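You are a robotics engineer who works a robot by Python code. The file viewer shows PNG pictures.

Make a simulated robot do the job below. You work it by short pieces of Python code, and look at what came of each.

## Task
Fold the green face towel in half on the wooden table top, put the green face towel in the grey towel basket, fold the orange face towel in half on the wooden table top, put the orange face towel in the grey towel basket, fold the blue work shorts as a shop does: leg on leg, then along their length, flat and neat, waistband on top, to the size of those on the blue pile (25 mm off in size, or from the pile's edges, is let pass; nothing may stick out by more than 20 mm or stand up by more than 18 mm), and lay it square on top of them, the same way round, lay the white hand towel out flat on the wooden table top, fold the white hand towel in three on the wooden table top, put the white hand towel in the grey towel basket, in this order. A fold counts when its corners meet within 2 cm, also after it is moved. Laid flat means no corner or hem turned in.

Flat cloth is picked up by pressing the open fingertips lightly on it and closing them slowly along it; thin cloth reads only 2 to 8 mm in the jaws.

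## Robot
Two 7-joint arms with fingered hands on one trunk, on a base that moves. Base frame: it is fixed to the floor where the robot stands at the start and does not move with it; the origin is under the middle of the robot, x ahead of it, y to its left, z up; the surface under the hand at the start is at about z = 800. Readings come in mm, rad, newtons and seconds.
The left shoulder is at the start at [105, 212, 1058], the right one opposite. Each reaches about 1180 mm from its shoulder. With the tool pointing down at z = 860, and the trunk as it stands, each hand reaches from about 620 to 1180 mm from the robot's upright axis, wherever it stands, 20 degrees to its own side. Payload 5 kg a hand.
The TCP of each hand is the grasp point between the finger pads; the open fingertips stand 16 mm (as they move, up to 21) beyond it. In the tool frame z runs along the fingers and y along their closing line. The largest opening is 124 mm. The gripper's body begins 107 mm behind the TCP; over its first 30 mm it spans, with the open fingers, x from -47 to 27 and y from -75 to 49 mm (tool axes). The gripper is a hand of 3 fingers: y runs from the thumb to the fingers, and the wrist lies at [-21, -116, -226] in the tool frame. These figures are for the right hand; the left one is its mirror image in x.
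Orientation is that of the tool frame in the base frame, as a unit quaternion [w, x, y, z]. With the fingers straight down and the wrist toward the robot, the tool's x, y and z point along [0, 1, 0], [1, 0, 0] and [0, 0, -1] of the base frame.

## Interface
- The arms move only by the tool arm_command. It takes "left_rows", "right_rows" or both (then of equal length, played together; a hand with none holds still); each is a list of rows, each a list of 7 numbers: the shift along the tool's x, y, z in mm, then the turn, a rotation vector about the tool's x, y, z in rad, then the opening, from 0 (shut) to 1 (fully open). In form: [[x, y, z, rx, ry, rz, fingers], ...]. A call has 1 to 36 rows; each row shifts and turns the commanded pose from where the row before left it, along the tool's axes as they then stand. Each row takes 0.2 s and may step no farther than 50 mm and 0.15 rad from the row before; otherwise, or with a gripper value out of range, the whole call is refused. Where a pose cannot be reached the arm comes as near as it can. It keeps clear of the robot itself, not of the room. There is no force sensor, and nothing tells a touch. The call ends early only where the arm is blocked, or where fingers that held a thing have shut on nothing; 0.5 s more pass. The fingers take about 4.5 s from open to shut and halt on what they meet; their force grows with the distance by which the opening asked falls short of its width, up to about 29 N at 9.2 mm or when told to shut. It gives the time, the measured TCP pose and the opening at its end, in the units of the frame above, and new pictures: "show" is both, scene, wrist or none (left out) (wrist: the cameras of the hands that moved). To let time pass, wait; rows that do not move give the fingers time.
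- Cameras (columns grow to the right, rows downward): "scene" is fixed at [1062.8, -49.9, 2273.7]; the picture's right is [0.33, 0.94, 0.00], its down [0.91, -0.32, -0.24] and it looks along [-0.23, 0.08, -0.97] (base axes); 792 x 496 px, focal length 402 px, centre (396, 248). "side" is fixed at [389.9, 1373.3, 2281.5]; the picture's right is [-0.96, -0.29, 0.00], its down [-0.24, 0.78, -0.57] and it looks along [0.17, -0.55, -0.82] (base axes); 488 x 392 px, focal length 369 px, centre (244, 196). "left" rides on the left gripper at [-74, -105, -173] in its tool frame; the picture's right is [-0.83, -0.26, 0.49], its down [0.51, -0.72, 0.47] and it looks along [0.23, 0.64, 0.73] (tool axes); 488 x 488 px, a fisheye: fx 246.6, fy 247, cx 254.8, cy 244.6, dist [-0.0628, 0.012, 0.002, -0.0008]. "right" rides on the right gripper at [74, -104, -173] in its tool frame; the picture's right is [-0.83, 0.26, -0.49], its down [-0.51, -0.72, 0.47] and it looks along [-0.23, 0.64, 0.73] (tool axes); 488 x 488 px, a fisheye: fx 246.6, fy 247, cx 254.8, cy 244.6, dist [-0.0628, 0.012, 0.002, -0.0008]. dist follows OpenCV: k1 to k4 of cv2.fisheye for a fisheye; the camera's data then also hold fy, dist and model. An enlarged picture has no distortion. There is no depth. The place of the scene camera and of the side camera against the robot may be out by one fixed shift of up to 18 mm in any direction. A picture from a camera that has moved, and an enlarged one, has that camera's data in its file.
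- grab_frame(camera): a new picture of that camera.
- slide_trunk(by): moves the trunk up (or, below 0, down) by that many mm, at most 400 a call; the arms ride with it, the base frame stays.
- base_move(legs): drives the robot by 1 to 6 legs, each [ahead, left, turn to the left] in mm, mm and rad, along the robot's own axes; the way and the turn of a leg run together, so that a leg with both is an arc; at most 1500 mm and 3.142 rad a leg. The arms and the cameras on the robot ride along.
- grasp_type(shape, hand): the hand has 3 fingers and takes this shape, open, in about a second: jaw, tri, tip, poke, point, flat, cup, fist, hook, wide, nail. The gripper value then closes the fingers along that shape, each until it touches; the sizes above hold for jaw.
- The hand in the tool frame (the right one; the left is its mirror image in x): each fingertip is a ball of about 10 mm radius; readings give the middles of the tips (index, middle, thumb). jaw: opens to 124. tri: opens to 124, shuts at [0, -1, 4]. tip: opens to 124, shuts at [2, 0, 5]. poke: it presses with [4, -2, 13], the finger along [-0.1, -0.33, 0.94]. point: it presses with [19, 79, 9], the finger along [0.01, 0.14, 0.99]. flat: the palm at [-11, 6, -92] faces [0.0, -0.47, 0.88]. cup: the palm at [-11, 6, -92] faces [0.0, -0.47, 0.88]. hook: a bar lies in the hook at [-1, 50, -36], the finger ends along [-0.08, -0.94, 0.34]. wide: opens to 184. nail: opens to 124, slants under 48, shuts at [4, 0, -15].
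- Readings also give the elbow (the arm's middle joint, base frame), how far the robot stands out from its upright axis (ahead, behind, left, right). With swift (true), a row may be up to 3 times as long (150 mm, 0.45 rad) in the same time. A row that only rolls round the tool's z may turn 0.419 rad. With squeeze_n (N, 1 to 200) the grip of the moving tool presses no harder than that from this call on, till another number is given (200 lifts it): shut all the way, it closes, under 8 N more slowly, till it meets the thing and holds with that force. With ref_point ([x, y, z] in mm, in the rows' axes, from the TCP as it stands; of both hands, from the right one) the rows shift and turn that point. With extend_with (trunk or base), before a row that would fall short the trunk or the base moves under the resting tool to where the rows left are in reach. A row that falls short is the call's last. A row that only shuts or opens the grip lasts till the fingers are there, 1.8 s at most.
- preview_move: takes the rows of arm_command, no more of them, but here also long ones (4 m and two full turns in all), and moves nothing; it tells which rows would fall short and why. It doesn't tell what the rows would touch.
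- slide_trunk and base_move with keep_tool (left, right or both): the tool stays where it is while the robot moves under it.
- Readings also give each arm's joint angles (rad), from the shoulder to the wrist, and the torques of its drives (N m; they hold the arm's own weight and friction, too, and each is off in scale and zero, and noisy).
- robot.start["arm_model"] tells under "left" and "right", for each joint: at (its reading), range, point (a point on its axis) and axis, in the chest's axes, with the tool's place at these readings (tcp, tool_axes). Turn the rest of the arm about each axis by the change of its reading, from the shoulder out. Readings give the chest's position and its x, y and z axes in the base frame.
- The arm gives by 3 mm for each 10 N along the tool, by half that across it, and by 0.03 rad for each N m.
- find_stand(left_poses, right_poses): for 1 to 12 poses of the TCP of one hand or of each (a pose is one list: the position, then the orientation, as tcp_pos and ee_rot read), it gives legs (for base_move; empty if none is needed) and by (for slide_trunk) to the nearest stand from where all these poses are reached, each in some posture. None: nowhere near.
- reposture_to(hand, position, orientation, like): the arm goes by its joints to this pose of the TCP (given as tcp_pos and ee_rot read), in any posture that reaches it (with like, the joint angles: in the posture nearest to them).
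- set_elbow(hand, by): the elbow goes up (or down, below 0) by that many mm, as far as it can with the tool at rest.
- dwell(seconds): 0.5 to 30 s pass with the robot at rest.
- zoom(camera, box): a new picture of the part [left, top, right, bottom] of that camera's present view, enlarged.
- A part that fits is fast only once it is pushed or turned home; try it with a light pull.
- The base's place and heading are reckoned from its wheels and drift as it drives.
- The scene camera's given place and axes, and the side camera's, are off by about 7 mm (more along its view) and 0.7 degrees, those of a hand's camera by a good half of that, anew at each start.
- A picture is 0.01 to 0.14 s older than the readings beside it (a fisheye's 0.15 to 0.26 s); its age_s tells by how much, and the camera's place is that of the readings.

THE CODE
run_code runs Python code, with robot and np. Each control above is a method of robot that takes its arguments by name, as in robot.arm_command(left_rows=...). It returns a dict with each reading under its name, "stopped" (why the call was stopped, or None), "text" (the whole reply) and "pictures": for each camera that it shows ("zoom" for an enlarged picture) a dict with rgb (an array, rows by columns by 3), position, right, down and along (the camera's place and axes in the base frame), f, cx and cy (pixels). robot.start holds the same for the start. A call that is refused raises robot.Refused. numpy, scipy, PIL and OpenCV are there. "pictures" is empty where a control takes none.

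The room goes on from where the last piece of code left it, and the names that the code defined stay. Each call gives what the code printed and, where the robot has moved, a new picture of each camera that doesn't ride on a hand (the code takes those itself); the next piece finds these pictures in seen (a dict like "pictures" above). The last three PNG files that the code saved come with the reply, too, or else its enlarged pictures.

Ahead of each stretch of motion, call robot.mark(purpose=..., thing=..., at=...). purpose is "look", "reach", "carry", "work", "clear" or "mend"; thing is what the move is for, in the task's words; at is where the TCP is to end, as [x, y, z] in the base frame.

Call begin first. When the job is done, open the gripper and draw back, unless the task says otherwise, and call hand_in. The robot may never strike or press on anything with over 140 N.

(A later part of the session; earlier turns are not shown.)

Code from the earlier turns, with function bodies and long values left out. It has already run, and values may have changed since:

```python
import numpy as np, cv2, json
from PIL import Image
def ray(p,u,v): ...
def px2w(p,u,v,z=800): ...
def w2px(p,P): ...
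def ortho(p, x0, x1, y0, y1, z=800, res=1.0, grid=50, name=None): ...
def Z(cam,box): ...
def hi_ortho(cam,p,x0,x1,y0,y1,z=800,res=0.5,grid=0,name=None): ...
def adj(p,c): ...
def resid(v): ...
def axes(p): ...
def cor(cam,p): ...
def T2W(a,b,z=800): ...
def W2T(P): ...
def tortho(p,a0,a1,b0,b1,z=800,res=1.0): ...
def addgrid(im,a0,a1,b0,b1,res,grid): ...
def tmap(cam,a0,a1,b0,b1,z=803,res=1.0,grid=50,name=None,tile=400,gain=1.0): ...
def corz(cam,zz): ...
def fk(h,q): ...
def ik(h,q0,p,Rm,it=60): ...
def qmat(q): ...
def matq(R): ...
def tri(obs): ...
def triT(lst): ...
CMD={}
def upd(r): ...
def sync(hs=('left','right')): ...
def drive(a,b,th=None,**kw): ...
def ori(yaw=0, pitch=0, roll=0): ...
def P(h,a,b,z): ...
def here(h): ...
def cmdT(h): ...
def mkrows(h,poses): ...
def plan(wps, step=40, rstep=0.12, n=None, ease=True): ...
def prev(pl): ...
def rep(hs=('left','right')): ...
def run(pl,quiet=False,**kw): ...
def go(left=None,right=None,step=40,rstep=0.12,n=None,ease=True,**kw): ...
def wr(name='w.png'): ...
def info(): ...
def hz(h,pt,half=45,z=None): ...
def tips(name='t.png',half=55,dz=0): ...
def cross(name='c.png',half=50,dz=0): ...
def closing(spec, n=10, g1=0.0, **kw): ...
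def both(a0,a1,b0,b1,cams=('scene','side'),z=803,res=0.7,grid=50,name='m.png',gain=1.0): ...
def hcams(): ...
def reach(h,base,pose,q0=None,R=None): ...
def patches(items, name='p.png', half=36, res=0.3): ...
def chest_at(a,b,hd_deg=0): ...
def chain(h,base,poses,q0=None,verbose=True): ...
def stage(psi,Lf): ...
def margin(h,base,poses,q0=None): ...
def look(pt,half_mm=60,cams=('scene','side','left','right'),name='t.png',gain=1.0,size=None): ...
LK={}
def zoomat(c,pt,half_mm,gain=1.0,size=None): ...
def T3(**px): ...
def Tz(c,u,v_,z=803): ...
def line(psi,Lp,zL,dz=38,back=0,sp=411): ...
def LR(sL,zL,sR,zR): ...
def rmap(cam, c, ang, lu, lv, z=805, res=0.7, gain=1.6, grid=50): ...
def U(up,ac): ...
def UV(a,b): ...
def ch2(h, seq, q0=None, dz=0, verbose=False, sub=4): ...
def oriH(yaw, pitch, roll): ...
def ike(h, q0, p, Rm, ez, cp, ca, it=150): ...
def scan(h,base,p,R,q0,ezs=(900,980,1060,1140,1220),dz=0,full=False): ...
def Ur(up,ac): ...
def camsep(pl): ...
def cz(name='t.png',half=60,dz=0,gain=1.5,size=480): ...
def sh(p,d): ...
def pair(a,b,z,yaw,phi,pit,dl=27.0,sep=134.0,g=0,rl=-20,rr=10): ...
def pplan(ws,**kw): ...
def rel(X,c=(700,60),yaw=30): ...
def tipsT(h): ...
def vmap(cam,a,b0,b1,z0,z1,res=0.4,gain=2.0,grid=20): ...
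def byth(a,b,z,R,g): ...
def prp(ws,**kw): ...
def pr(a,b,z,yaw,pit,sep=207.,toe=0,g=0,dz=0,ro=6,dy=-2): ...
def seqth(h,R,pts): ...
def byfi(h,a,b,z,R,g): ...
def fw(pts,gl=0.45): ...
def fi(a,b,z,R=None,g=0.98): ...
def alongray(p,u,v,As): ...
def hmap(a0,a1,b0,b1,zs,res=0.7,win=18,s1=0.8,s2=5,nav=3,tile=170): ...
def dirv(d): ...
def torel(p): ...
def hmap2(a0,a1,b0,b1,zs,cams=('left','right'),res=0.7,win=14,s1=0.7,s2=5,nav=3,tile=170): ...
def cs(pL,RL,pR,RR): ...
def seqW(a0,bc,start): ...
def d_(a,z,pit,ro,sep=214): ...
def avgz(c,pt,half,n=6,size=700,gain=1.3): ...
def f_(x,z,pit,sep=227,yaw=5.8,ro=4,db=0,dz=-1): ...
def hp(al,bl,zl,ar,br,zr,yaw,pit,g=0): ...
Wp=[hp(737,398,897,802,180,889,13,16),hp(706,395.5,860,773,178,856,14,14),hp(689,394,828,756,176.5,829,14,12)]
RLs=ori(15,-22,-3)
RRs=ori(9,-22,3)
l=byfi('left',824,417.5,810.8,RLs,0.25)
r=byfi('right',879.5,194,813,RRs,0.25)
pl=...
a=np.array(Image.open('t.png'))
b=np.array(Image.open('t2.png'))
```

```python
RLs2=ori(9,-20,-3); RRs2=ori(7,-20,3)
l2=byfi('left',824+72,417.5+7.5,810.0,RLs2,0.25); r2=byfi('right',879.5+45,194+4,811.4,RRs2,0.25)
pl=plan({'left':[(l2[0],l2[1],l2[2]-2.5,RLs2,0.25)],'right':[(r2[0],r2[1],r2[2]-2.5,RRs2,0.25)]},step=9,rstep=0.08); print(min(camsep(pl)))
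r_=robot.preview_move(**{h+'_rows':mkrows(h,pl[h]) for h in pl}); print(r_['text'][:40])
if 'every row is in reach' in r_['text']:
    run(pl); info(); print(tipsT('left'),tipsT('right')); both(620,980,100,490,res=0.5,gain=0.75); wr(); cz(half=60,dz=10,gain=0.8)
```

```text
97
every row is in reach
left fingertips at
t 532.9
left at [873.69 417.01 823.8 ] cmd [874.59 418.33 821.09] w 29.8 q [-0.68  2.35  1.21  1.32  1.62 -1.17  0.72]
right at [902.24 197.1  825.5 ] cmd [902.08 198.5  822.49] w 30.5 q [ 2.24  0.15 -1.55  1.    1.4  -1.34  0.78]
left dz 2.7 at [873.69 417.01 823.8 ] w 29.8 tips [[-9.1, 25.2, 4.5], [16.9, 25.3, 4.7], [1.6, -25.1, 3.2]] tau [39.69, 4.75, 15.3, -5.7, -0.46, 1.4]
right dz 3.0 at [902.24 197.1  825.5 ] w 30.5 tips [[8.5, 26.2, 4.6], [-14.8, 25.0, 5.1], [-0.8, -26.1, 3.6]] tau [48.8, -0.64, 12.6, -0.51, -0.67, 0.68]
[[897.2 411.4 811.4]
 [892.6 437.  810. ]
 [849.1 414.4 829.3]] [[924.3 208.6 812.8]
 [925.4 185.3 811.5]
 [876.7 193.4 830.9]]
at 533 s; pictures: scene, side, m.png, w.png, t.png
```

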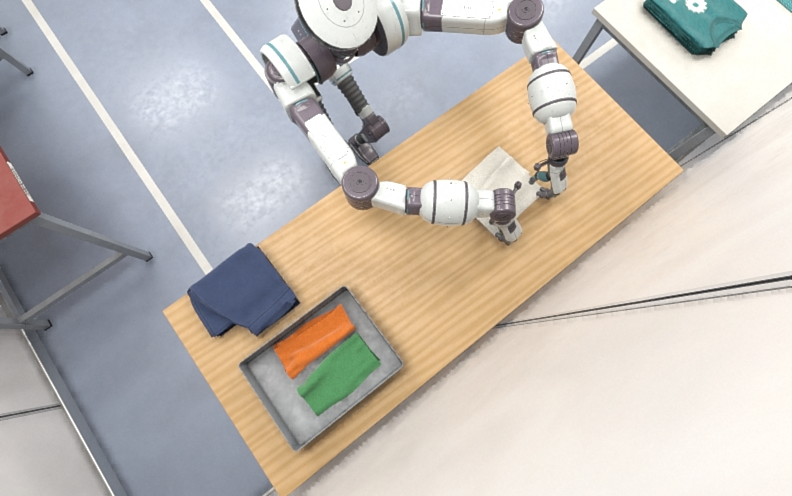

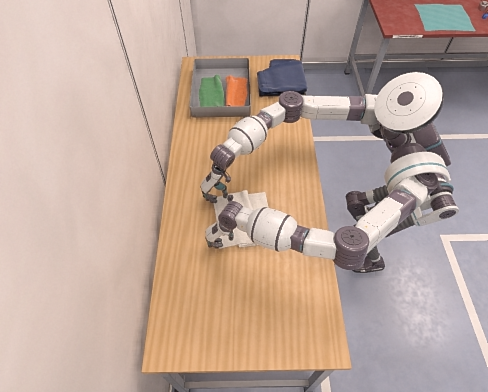

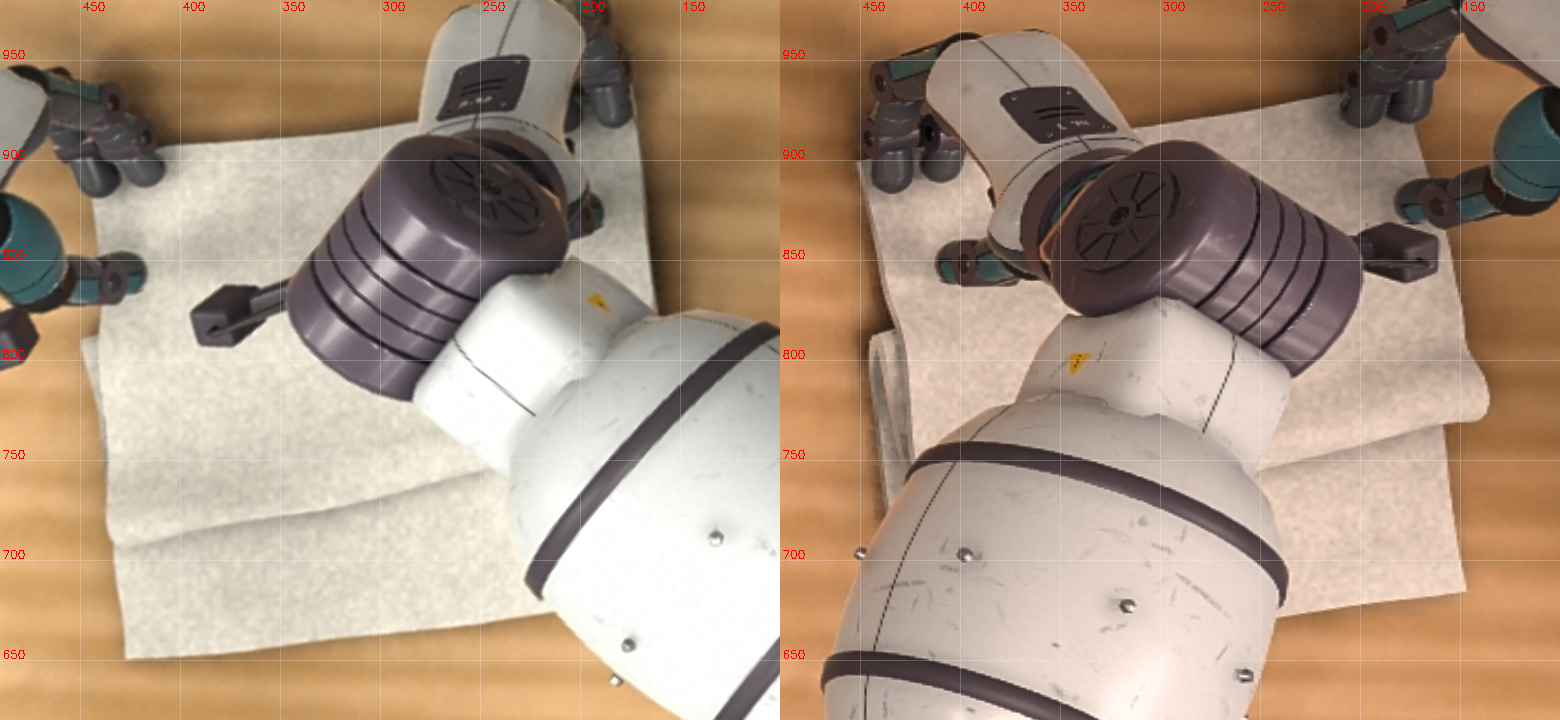

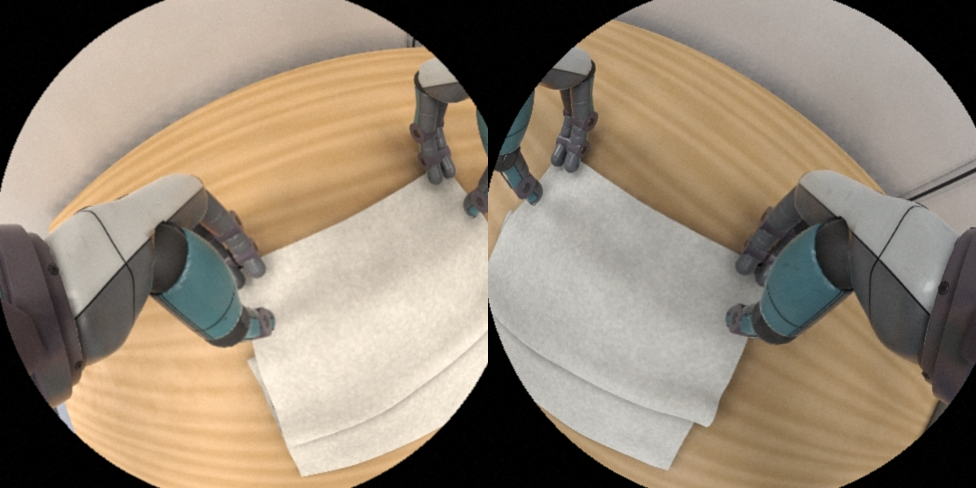

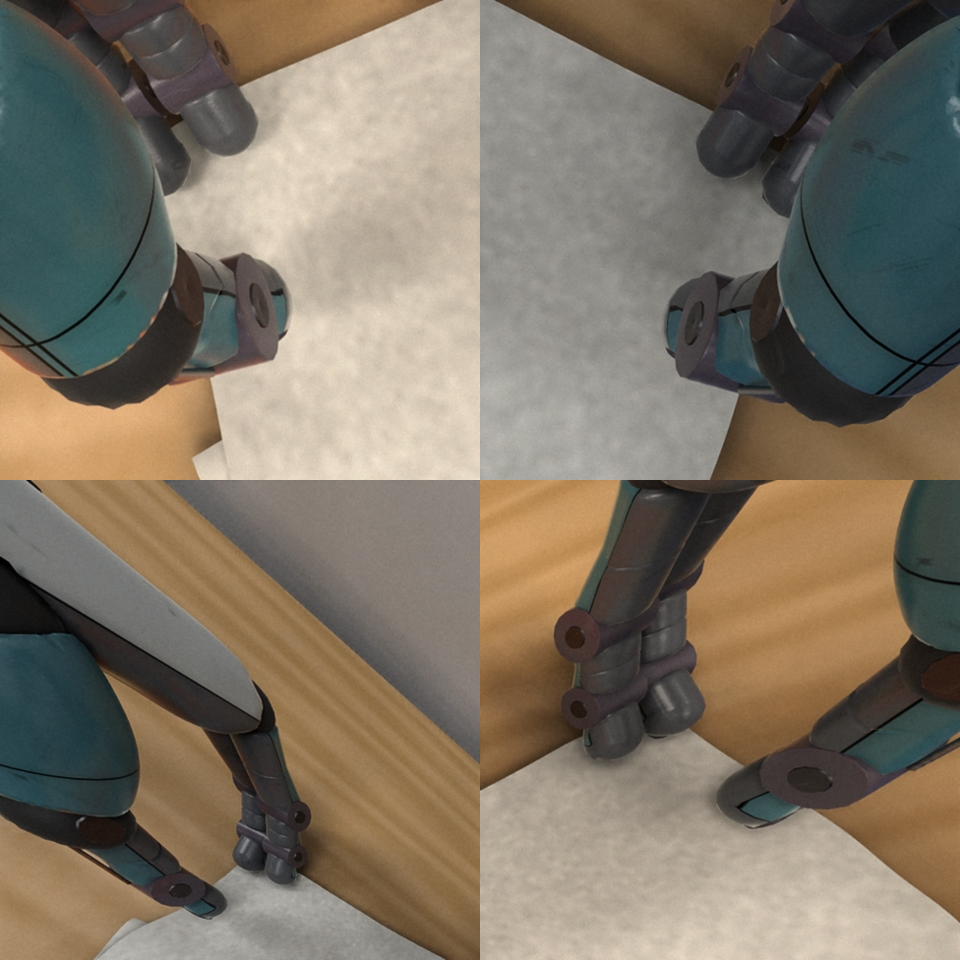

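```python
RLp=ori(7,3,-3); RRp=ori(6,2.5,3)
fl=(896,425); fr=(924.5,198)
l3=byfi('left',*fl,810.3,RLp,0.25); r3=byfi('right',*fr,812.2,RRp,0.25)
lm=byfi('left',*fl,810.2,ori(8,-8,-3),0.25); rm=byfi('right',*fr,811.8,ori(6.5,-8,3),0.25)
print(np.round(l3[:3],1),np.round(r3[:3],1))
robot.mark(purpose='reach',thing='white hand towel',at=T2W(r3[0]-14,r3[1],814).tolist())
pl=plan({'left':[(lm[0],lm[1],lm[2]-2.2,lm[3],0.25),(l3[0],l3[1],l3[2]-2.8,RLp,0.25)],'right':[(rm[0],rm[1],rm[2]-2.2,rm[3],0.25),(r3[0],r3[1],r3[2]-2.8,RRp,0.25)]},rstep=0.07)
run(pl,squeeze_n=12); info(); print(tipsT('left'),tipsT('right')); both(790,980,130,480,res=0.45,gain=0.75); cz(half=60,dz=10,gain=0.8)
```

```text
[870.8 418.7 814.1] [898.6 198.5 816.3]
t 535.0
left at [869.2  417.05 816.  ] cmd [870.85 418.65 811.33] w 30.9 q [-0.65  2.19  1.14  1.66  1.13 -0.87  1.07]
right at [898.79 197.13 818.5 ] cmd [898.6  198.53 813.46] w 30.2 q [ 2.26  0.31 -1.66  1.41  1.01 -1.12  1.17]
left dz 4.7 at [869.2  417.05 816.  ] w 30.9 tips [[-9.1, 25.2, 4.5], [14.8, 25.6, 6.0], [0.2, -25.3, 3.3]] tau [32.59, 6.86, 15.24, -5.18, -0.5, 0.65]
right dz 5.0 at [898.79 197.13 818.5 ] w 30.2 tips [[9.2, 26.0, 5.9], [-15.1, 26.5, 4.6], [0.2, -26.2, 3.2]] tau [43.65, -0.88, 14.08, -1.3, -0.53, 0.51]
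[[895.5 410.8 813.3]
 [893.2 434.5 810.5]
 [844.3 414.  811.4]] [[923.9 209.3 814.3]
 [926.9 185.1 814.4]
 [872.9 194.8 814.1]]
at 535 s; pictures: scene, side, m.png, t.png
```

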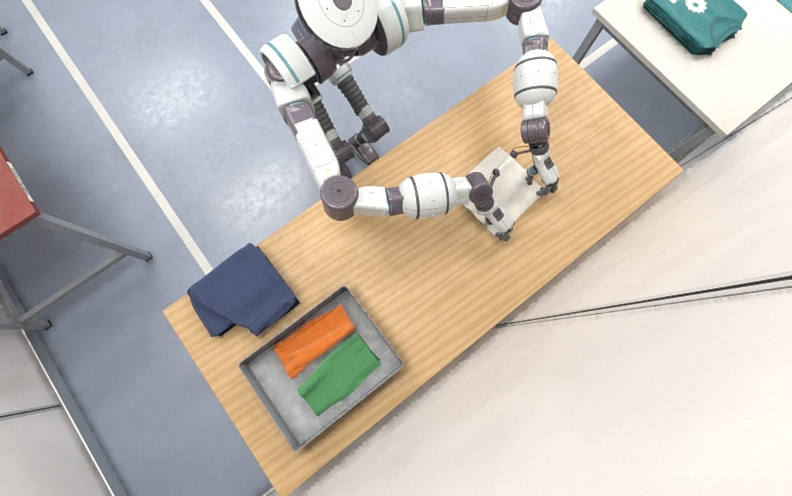

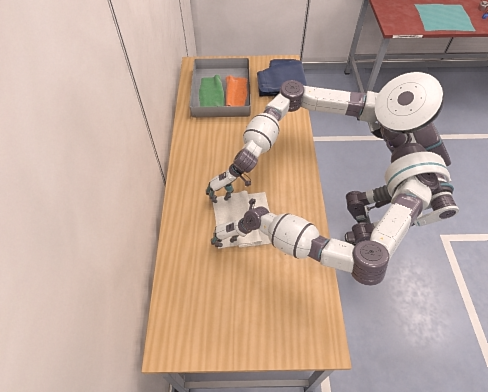

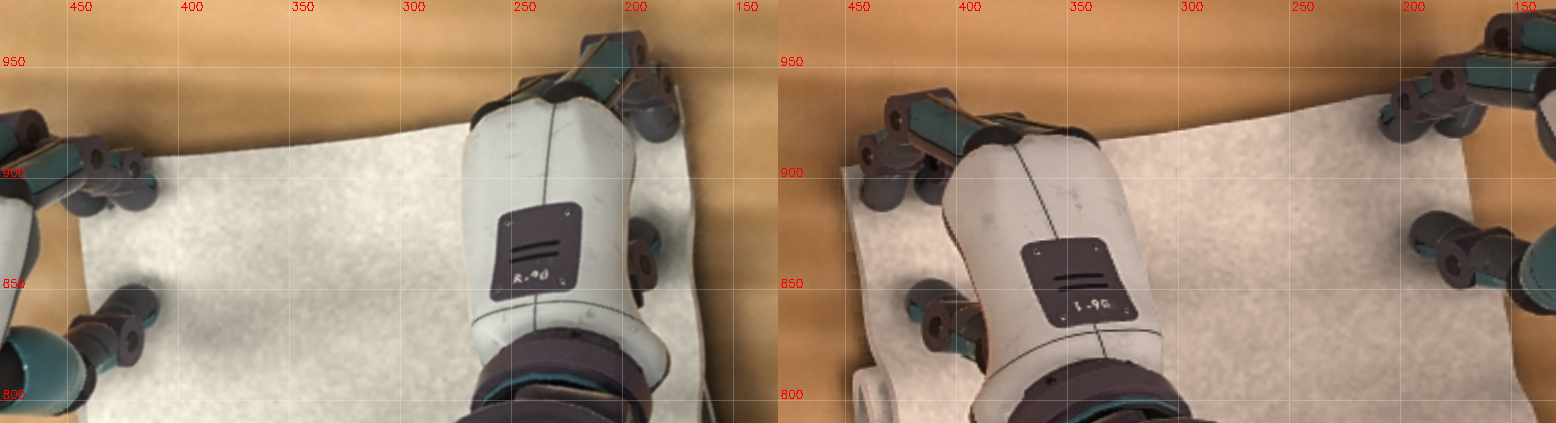

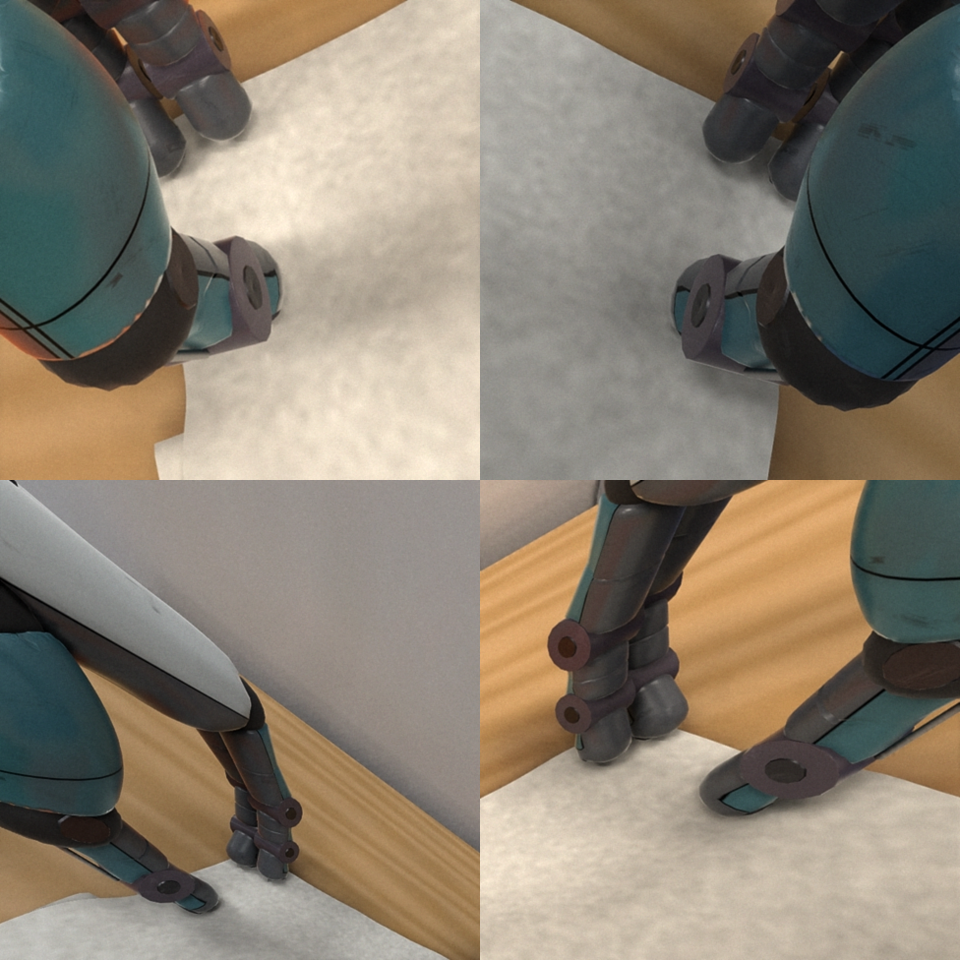

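```python
cl=cmdT('left'); cr=cmdT('right')
eL=cl[:2]-12*np.array([np.cos(np.radians(7)),np.sin(np.radians(7))]); eR=cr[:2]-12*np.array([np.cos(np.radians(6)),np.sin(np.radians(6))])
closing({'left':(*eL,811),'right':(*eR,813)},n=9,squeeze_n=12,quiet=True); info()
robot.mark(purpose='work',thing='white hand towel',at=T2W(870,195,880).tolist())
go(left=[(eL[0]-1,eL[1],824,None,0),(eL[0]-16,eL[1]-2,878,None,0)],right=[(eR[0]-1,eR[1],826,None,0),(eR[0]-18,eR[1]-2,879,None,0)],step=10); info()
look(tuple(here('left')+[10,5,-15]),50,cams=('scene','side'),gain=0.8,size=600,name='t.png'); LK3=dict(LK)
look(tuple(here('right')+[10,-5,-15]),50,cams=('scene','side'),gain=0.8,size=600,name='t2.png'); LK4=dict(LK)
a=np.array(Image.open('t.png')); b=np.array(Image.open('t2.png')); Image.fromarray(np.vstack([a,b])).save('t2.png'); cz(half=60,dz=15,gain=0.8); both(620,980,100,490,res=0.5,gain=0.75)
```

```text
left dz 3.1 at [859.77 415.39 814.1 ] w 10.9 tips [[-8.4, 12.4, 4.0], [15.3, 12.7, 3.6], [-1.2, -10.1, 0.5]] tau [31.53, 5.81, 15.29, -4.25, 0.09, 0.27]
right dz 3.9 at [888.22 196.14 816.9 ] w 8.4 tips [[9.1, 9.5, 4.4], [-16.2, 12.4, 4.0], [0.8, -10.0, 1.0]] tau [43.61, -2.32, 14.84, -0.44, -0.07, 0.38]
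STOPPED stopped in row 9 (right hand): the held thing left the tool; the commanded pose is now the measured one
t 539.6
left at [843.45 413.78 875.4 ] cmd [843.45 413.78 875.4 ] w 10.4 q [-0.56  2.14  1.17  1.75  1.18 -0.97  1.05]
right at [870.75 194.89 877.7 ] cmd [870.75 194.89 877.7 ] w 0.0 q [ 2.33  0.34 -1.62  1.51  1.06 -1.2   1.19]
left dz 0.0 at [843.45 413.78 875.4 ] w 10.4 tips [[-8.4, 12.4, 4.0], [16.0, 11.4, 4.0], [-1.2, -10.1, 0.5]] tau [35.02, 8.82, 19.16, -6.46, -0.66, 1.36]
right dz 0.0 at [870.75 194.89 877.7 ] w 0.0 tips [[9.5, 7.1, 5.3], [-15.3, 4.2, 4.2], [-1.8, -7.3, 3.3]] tau [46.06, -0.4, 18.09, -1.66, -1.04, 0.54]
at 540 s; pictures: scene, side, t2.png, t.png, m.png
```

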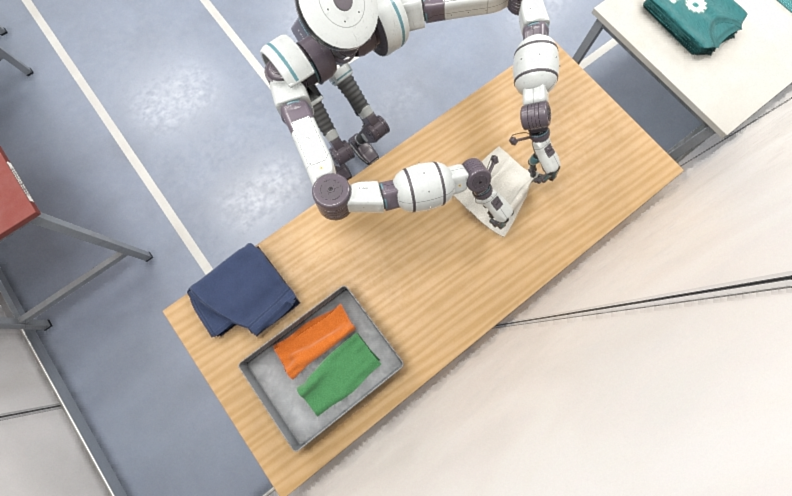

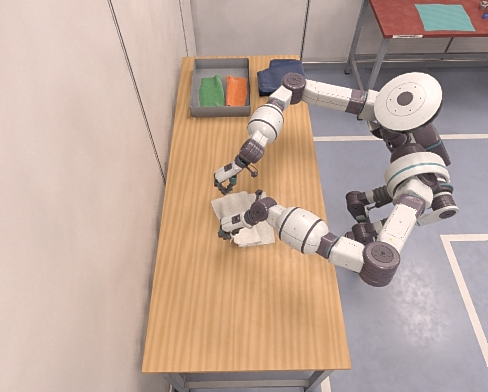

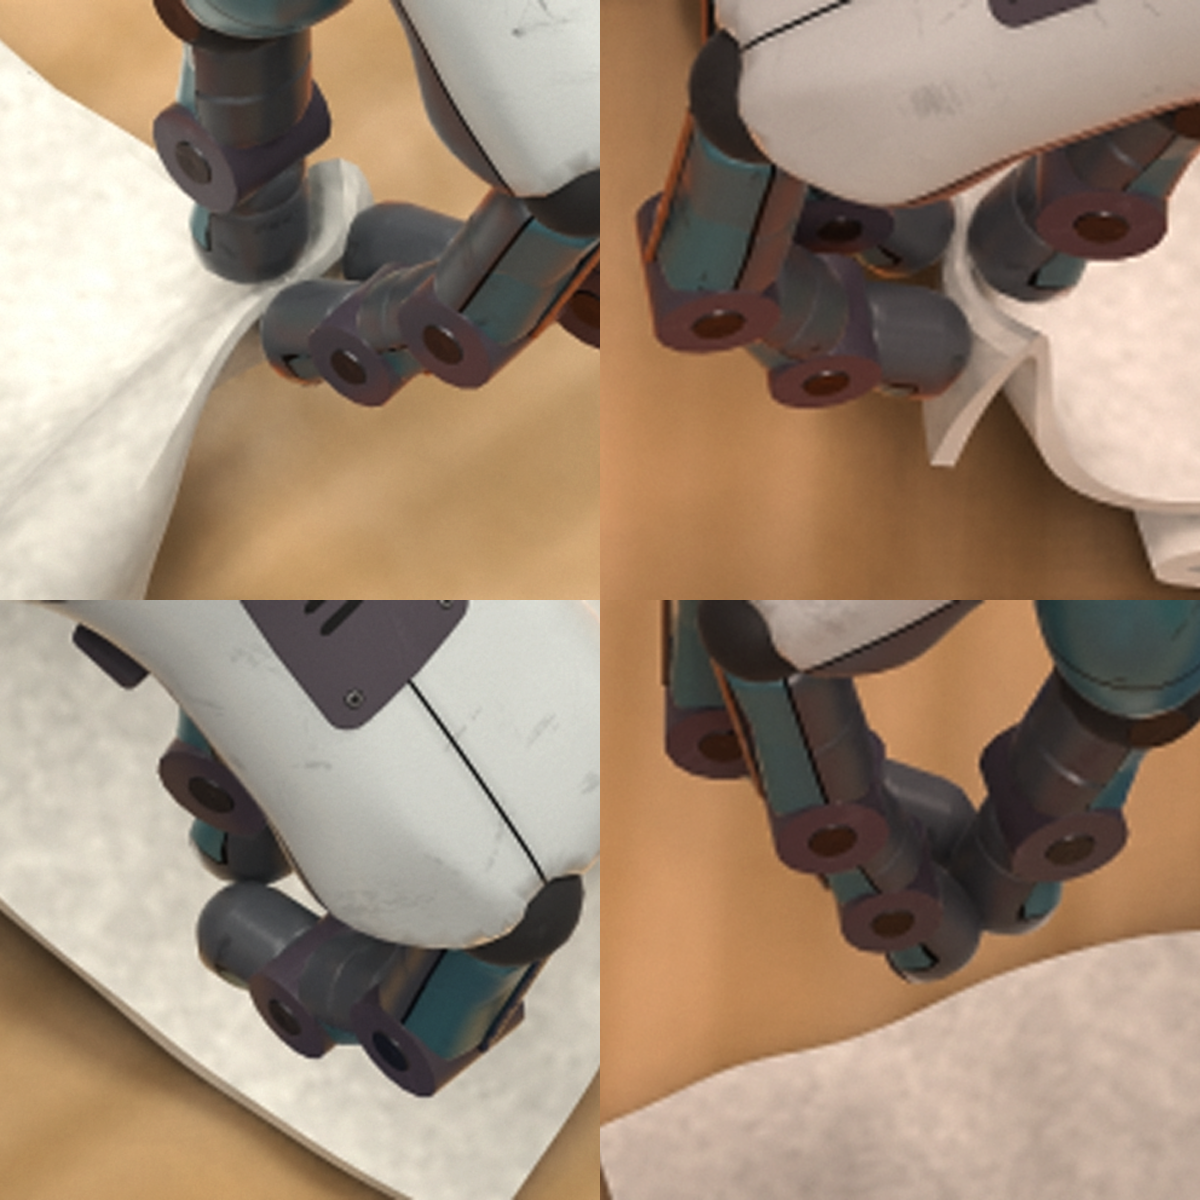

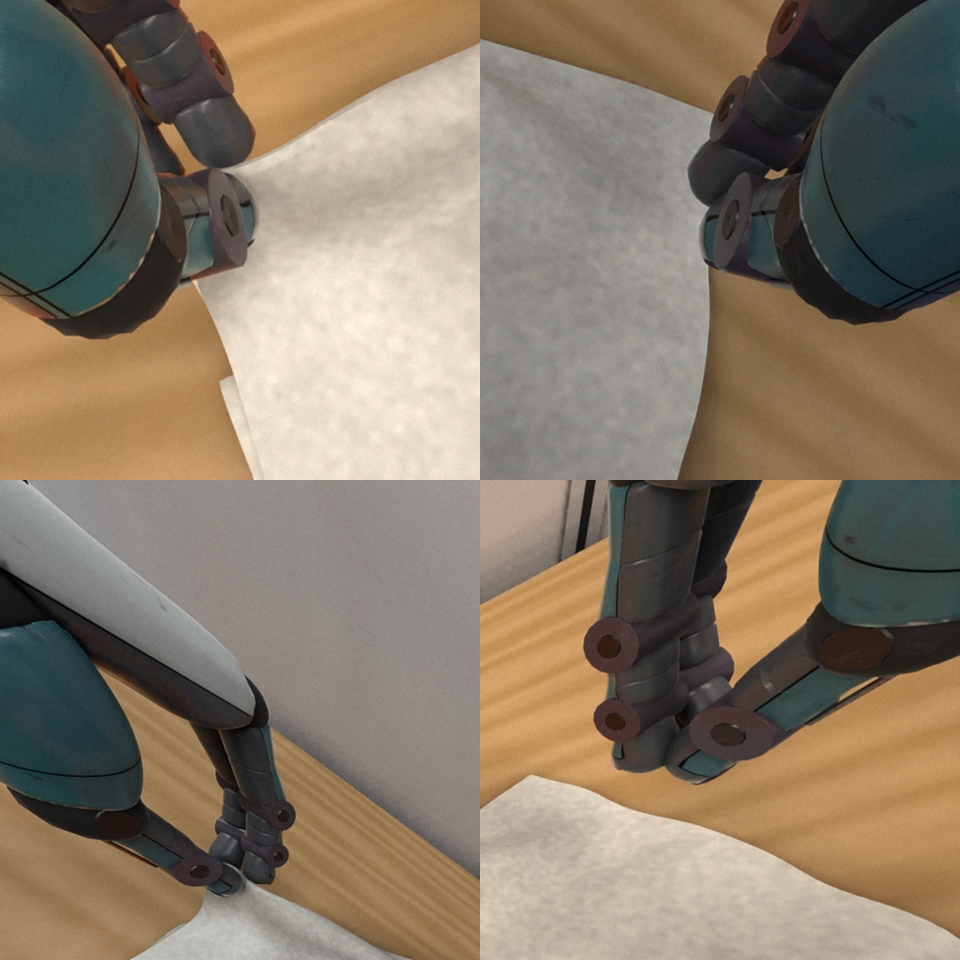

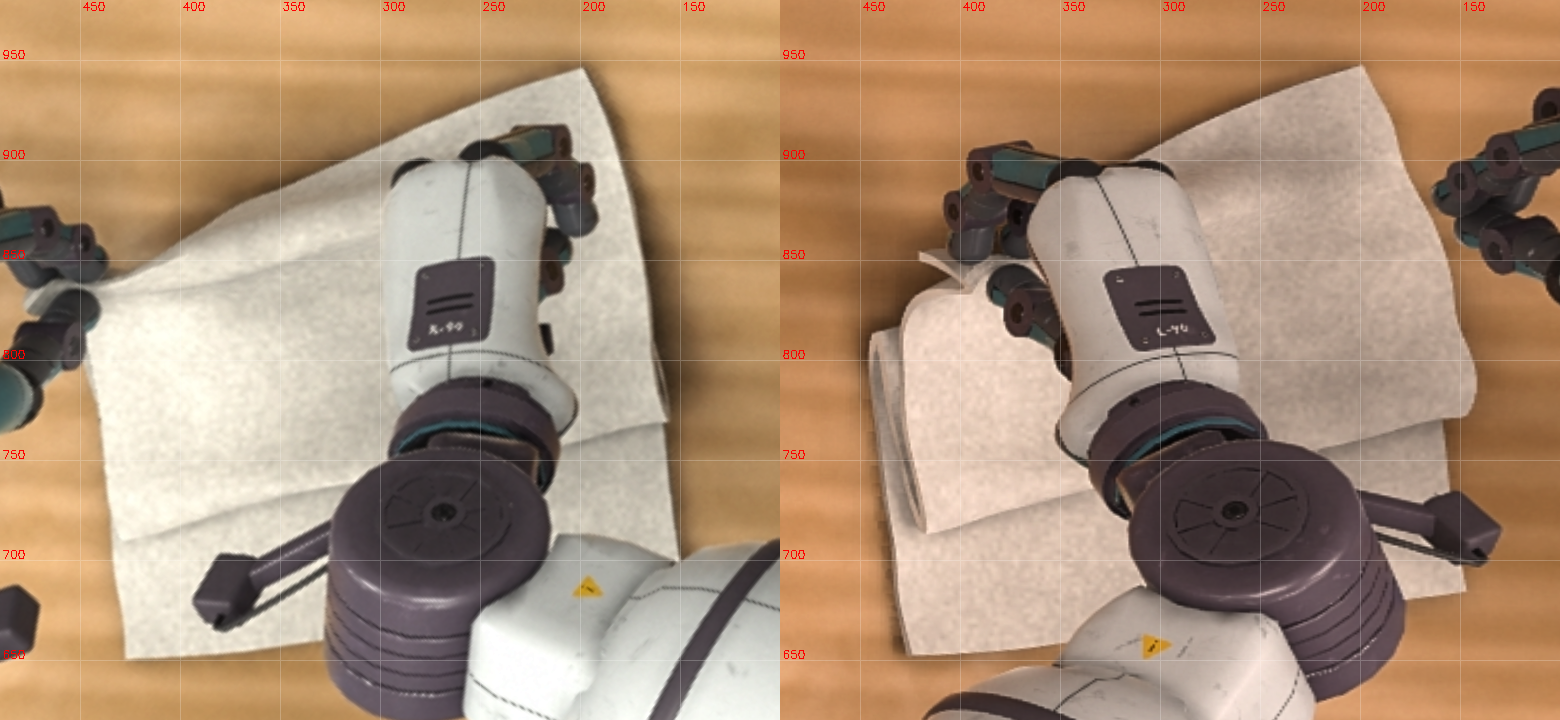

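```python
RRp=ori(17,2,4)
r3=byfi('right',927.5,219.5,813,RRp,0.33); print(np.round(r3[:3],1))
robot.mark(purpose='mend',thing='white hand towel',at=T2W(r3[0],r3[1],815).tolist())
cl=cmdT('left')
pl=plan({'left':[(cl[0]+2,cl[1],870,ori(9,3,-4),0),(cl[0]+6,cl[1]+1,858,ori(11,3,-5),0),(cl[0]+8,cl[1]+1,850,ori(12,3,-5),0)],'right':[(r3[0]-6,r3[1]-3,862,ori(14,2,4),0.2),(r3[0],r3[1],835,RRp,0.33),(r3[0],r3[1],814.3,RRp,0.33)]},step=6.5); print(len(pl['left']),camsep(pl))
run(pl); info(); print(tipsT('right')); both(790,980,130,480,res=0.45,gain=0.75); cz(half=60,dz=10,gain=0.8)
```

```text
[897.3 213.6 817.2]
15 [98, 98, 98, 99, 101, 103, 103, 104, 105, 107, 107, 107, 107, 108, 108]
t 544.1
left at [851.32 413.83 849.3 ] cmd [851.45 414.78 850.  ] w 7.6 q [-0.6   2.16  1.15  1.74  1.11 -0.96  1.18]
right at [897.23 212.92 820.3 ] cmd [897.3  213.55 814.3 ] w 41.2 q [ 2.23  0.31 -1.62  1.37  1.11 -1.02  0.93]
left dz -0.7 at [851.32 413.83 849.3 ] w 7.6 tips [[-9.3, 10.8, 4.4], [15.2, 10.7, 3.8], [-1.1, -9.8, 1.6]] tau [36.26, 7.98, 18.9, -5.69, -0.7, 1.41]
right dz 6.0 at [897.23 212.92 820.3 ] w 41.2 tips [[8.3, 29.9, 5.1], [-15.7, 29.6, 4.1], [-0.5, -30.2, 3.3]] tau [41.2, -1.06, 11.29, 1.14, -0.21, 0.4]
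[[923.4 230.  816.8]
 [930.2 206.9 816.1]
 [868.5 203.9 816. ]]
at 544 s; pictures: scene, side, m.png, t.png
```

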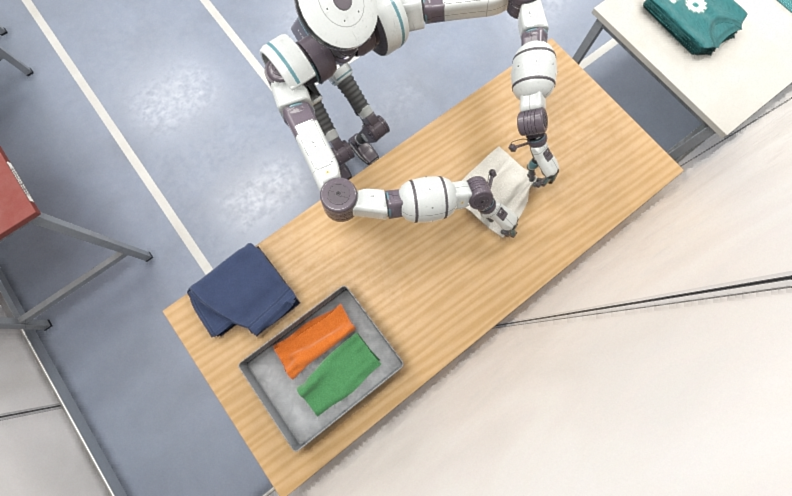

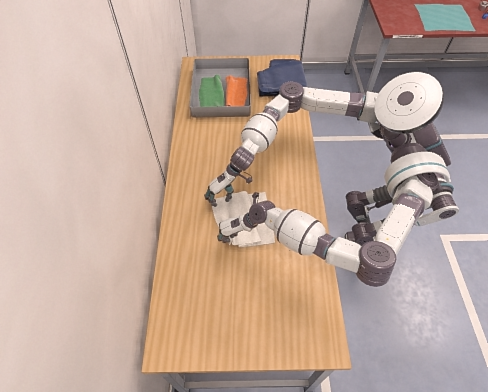

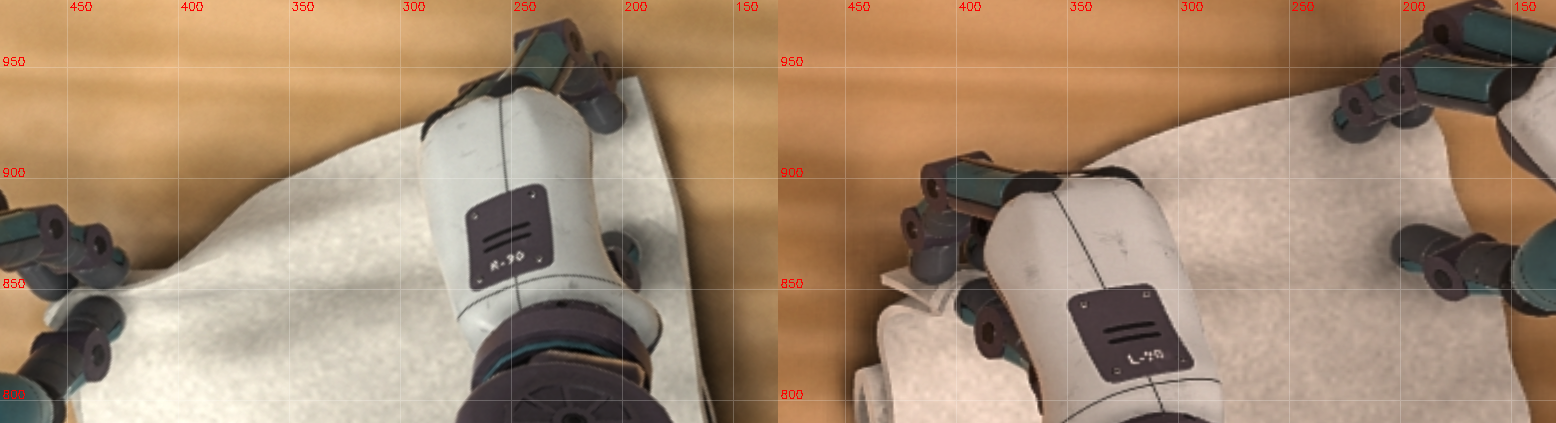

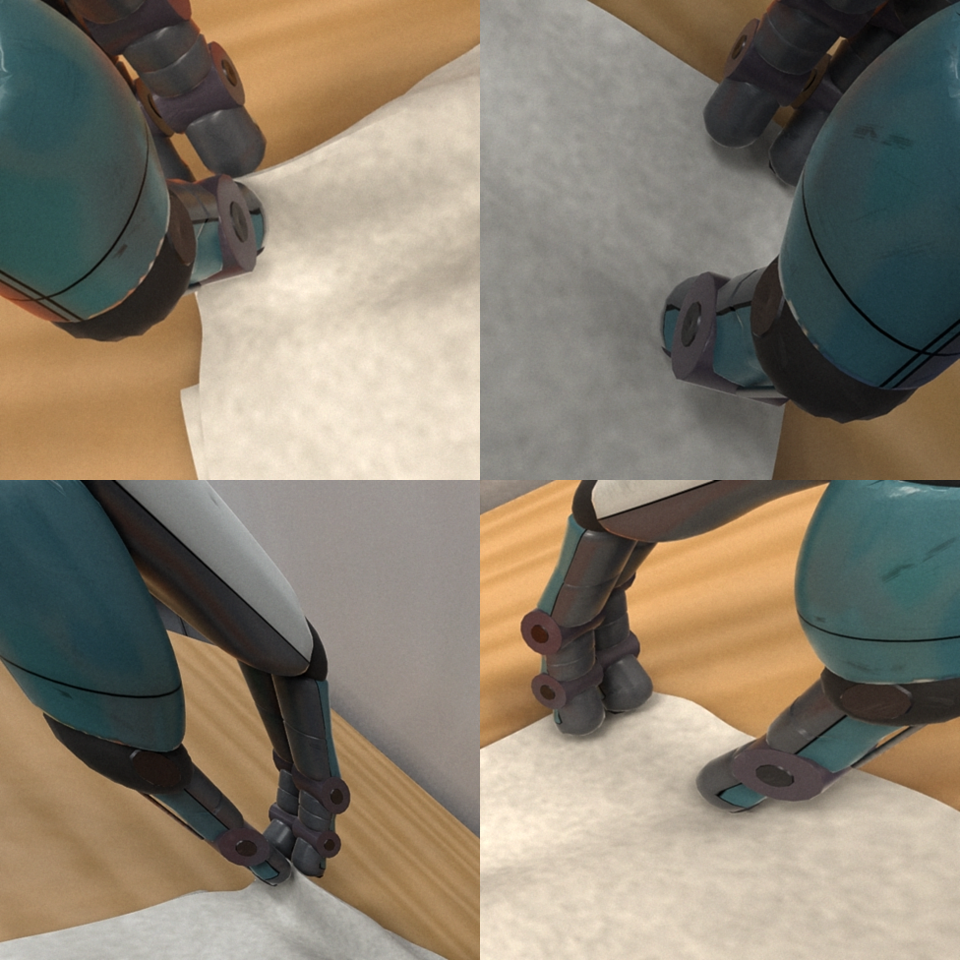

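```python
RRp=ori(17,-2.3,3)
cr=cmdT('right')
go(right=[(cr[0],cr[1],815.6,RRp,0.33)],n=2,ease=False); info(); print(tipsT('right'))
eR=cr[:2]-16*np.array([np.cos(np.radians(17)),np.sin(np.radians(17))])
p0=CMD['right'][0]; p1=P('right',*eR,813.2); n=11
pl={'right':[(p0+(p1-p0)*(i+1)/n,ori(17,-2.3-1.7*(i+1)/n,3),0.33*(1-(i+1)/n)) for i in range(n)]+[(p1,ori(17,-4,3),0)]*2}
run(pl,squeeze_n=12); info(); print(tipsT('right'))
p=tuple(here('right')+[5,-5,-5])
Image.fromarray(np.vstack([np.hstack([avgz('scene',p,40,2,600,0.9),avgz('side',p,40,2,600,0.9)]),np.hstack([avgz('left',p,40,1,600,0.9),avgz('right',p,40,1,600,0.9)])])).save('t.png')
```

```text
t 545.0
right at [897.98 213.63 819.4 ] cmd [897.3  213.55 815.6 ] w 42.6 q [ 2.24  0.28 -1.61  1.31  1.19 -1.07  0.86]
left dz -0.7 at [851.48 414.   849.3 ] w 7.6 tips [[-9.3, 10.8, 4.4], [15.2, 10.7, 3.8], [-1.1, -9.8, 1.6]] tau [36.37, 7.0, 18.61, -6.17, -0.74, 1.29]
right dz 3.8 at [897.98 213.63 819.4 ] w 42.6 tips [[8.3, 29.9, 5.1], [-15.7, 29.6, 4.1], [1.6, -33.1, 4.2]] tau [45.05, -0.17, 14.17, -0.14, -0.26, 0.12]
[[923.8 230.5 813.6]
 [930.6 207.5 813.3]
 [865.7 205.6 816.6]]
t 548.0
right at [882.99 209.93 817.4 ] cmd [881.99 208.87 813.2 ] w 10.4 q [ 2.24  0.29 -1.61  1.35  1.19 -1.1   0.88]
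left dz -0.8 at [851.48 414.   849.2 ] w 7.6 tips [[-9.3, 10.8, 4.4], [15.2, 10.7, 3.8], [-1.1, -9.8, 1.6]] tau [36.04, 7.1, 18.61, -5.88, -0.77, 1.3]
right dz 4.2 at [882.99 209.93 817.4 ] w 10.4 tips [[7.6, 12.4, 4.1], [-14.8, 12.0, 3.1], [0.8, -10.4, 2.7]] tau [42.72, -2.47, 14.0, 1.14, -0.02, 0.17]
[[892.4 220.9 812.9]
 [898.4 199.3 812.8]
 [872.6 207.8 815.4]]
at 548 s; pictures: scene, side, t.png
```

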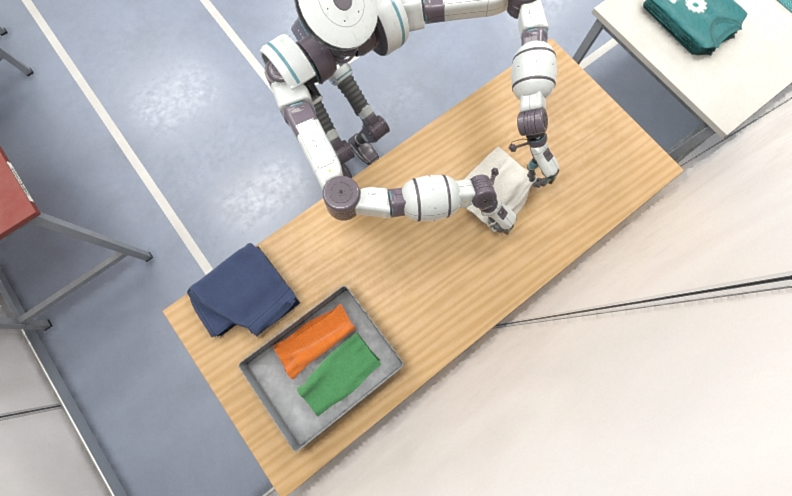

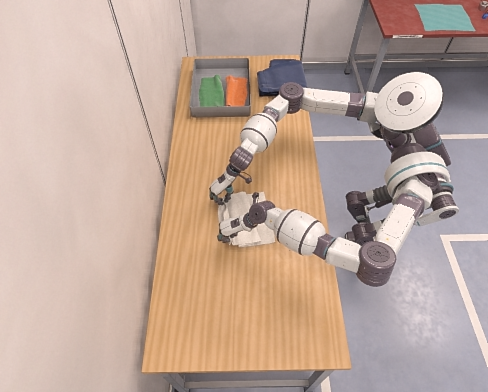

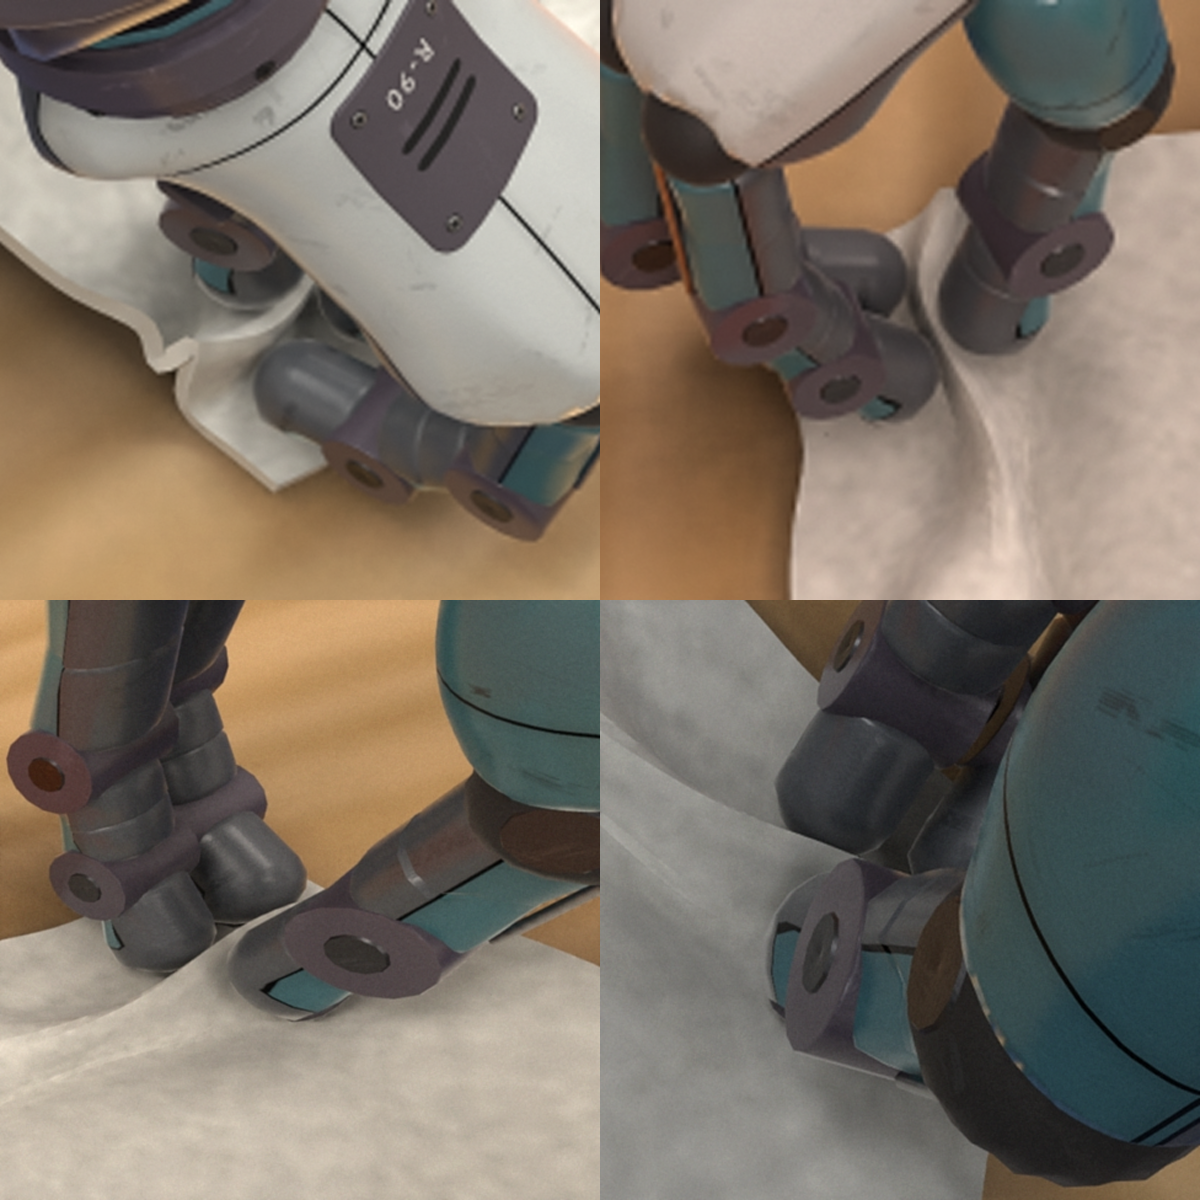

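```python
H0=np.array([668.,287.5]); AX=6.9; ax=np.array([np.cos(np.radians(AX)),np.sin(np.radians(AX))])
def f_(x,z,pit,sep=214,yaw=AX,ro=4,db=0,dz=-1,dy=0,g=0): 
    c=H0+x*ax; return dict(a=c[0],b=c[1]+db,z=z,yaw=yaw,pit=pit,sep=sep,ro=ro,dy=dy,dz=dz,g=g)
robot.mark(purpose='work',thing='white hand towel',at=T2W(860,203,890).tolist())
cl=cmdT('left'); cr=cmdT('right'); w=pr(**f_(180,892,6,sep=210,yaw=8))
go(left=[(cl[0],cl[1],852,None,0),w[0]],right=[(cr[0]-1,cr[1],828,None,0),w[1]],step=9); info(); cz(half=60,dz=15,gain=0.8); wr();
```

```text
t 551.6
left at [832.69 412.22 890.6 ] cmd [832.08 413.1  891.5 ] w 7.6 q [-0.53  2.11  1.16  1.81  1.11 -0.97  1.13]
right at [861.05 204.42 892.4 ] cmd [861.31 205.15 892.5 ] w 8.1 q [ 2.33  0.36 -1.61  1.57  1.01 -1.18  1.21]
left dz -0.9 at [832.69 412.22 890.6 ] w 7.6 tips [[-9.3, 10.8, 4.4], [15.2, 10.7, 3.8], [-1.1, -9.8, 1.6]] tau [34.21, 9.18, 19.53, -6.25, -0.8, 1.46]
right dz -0.1 at [861.05 204.42 892.4 ] w 8.1 tips [[9.2, 11.4, 3.9], [-15.0, 10.5, 5.0], [1.3, -11.4, 2.1]] tau [46.54, -1.52, 19.32, -1.99, -1.25, 0.86]
at 552 s; pictures: scene, side, t.png, w.png
```

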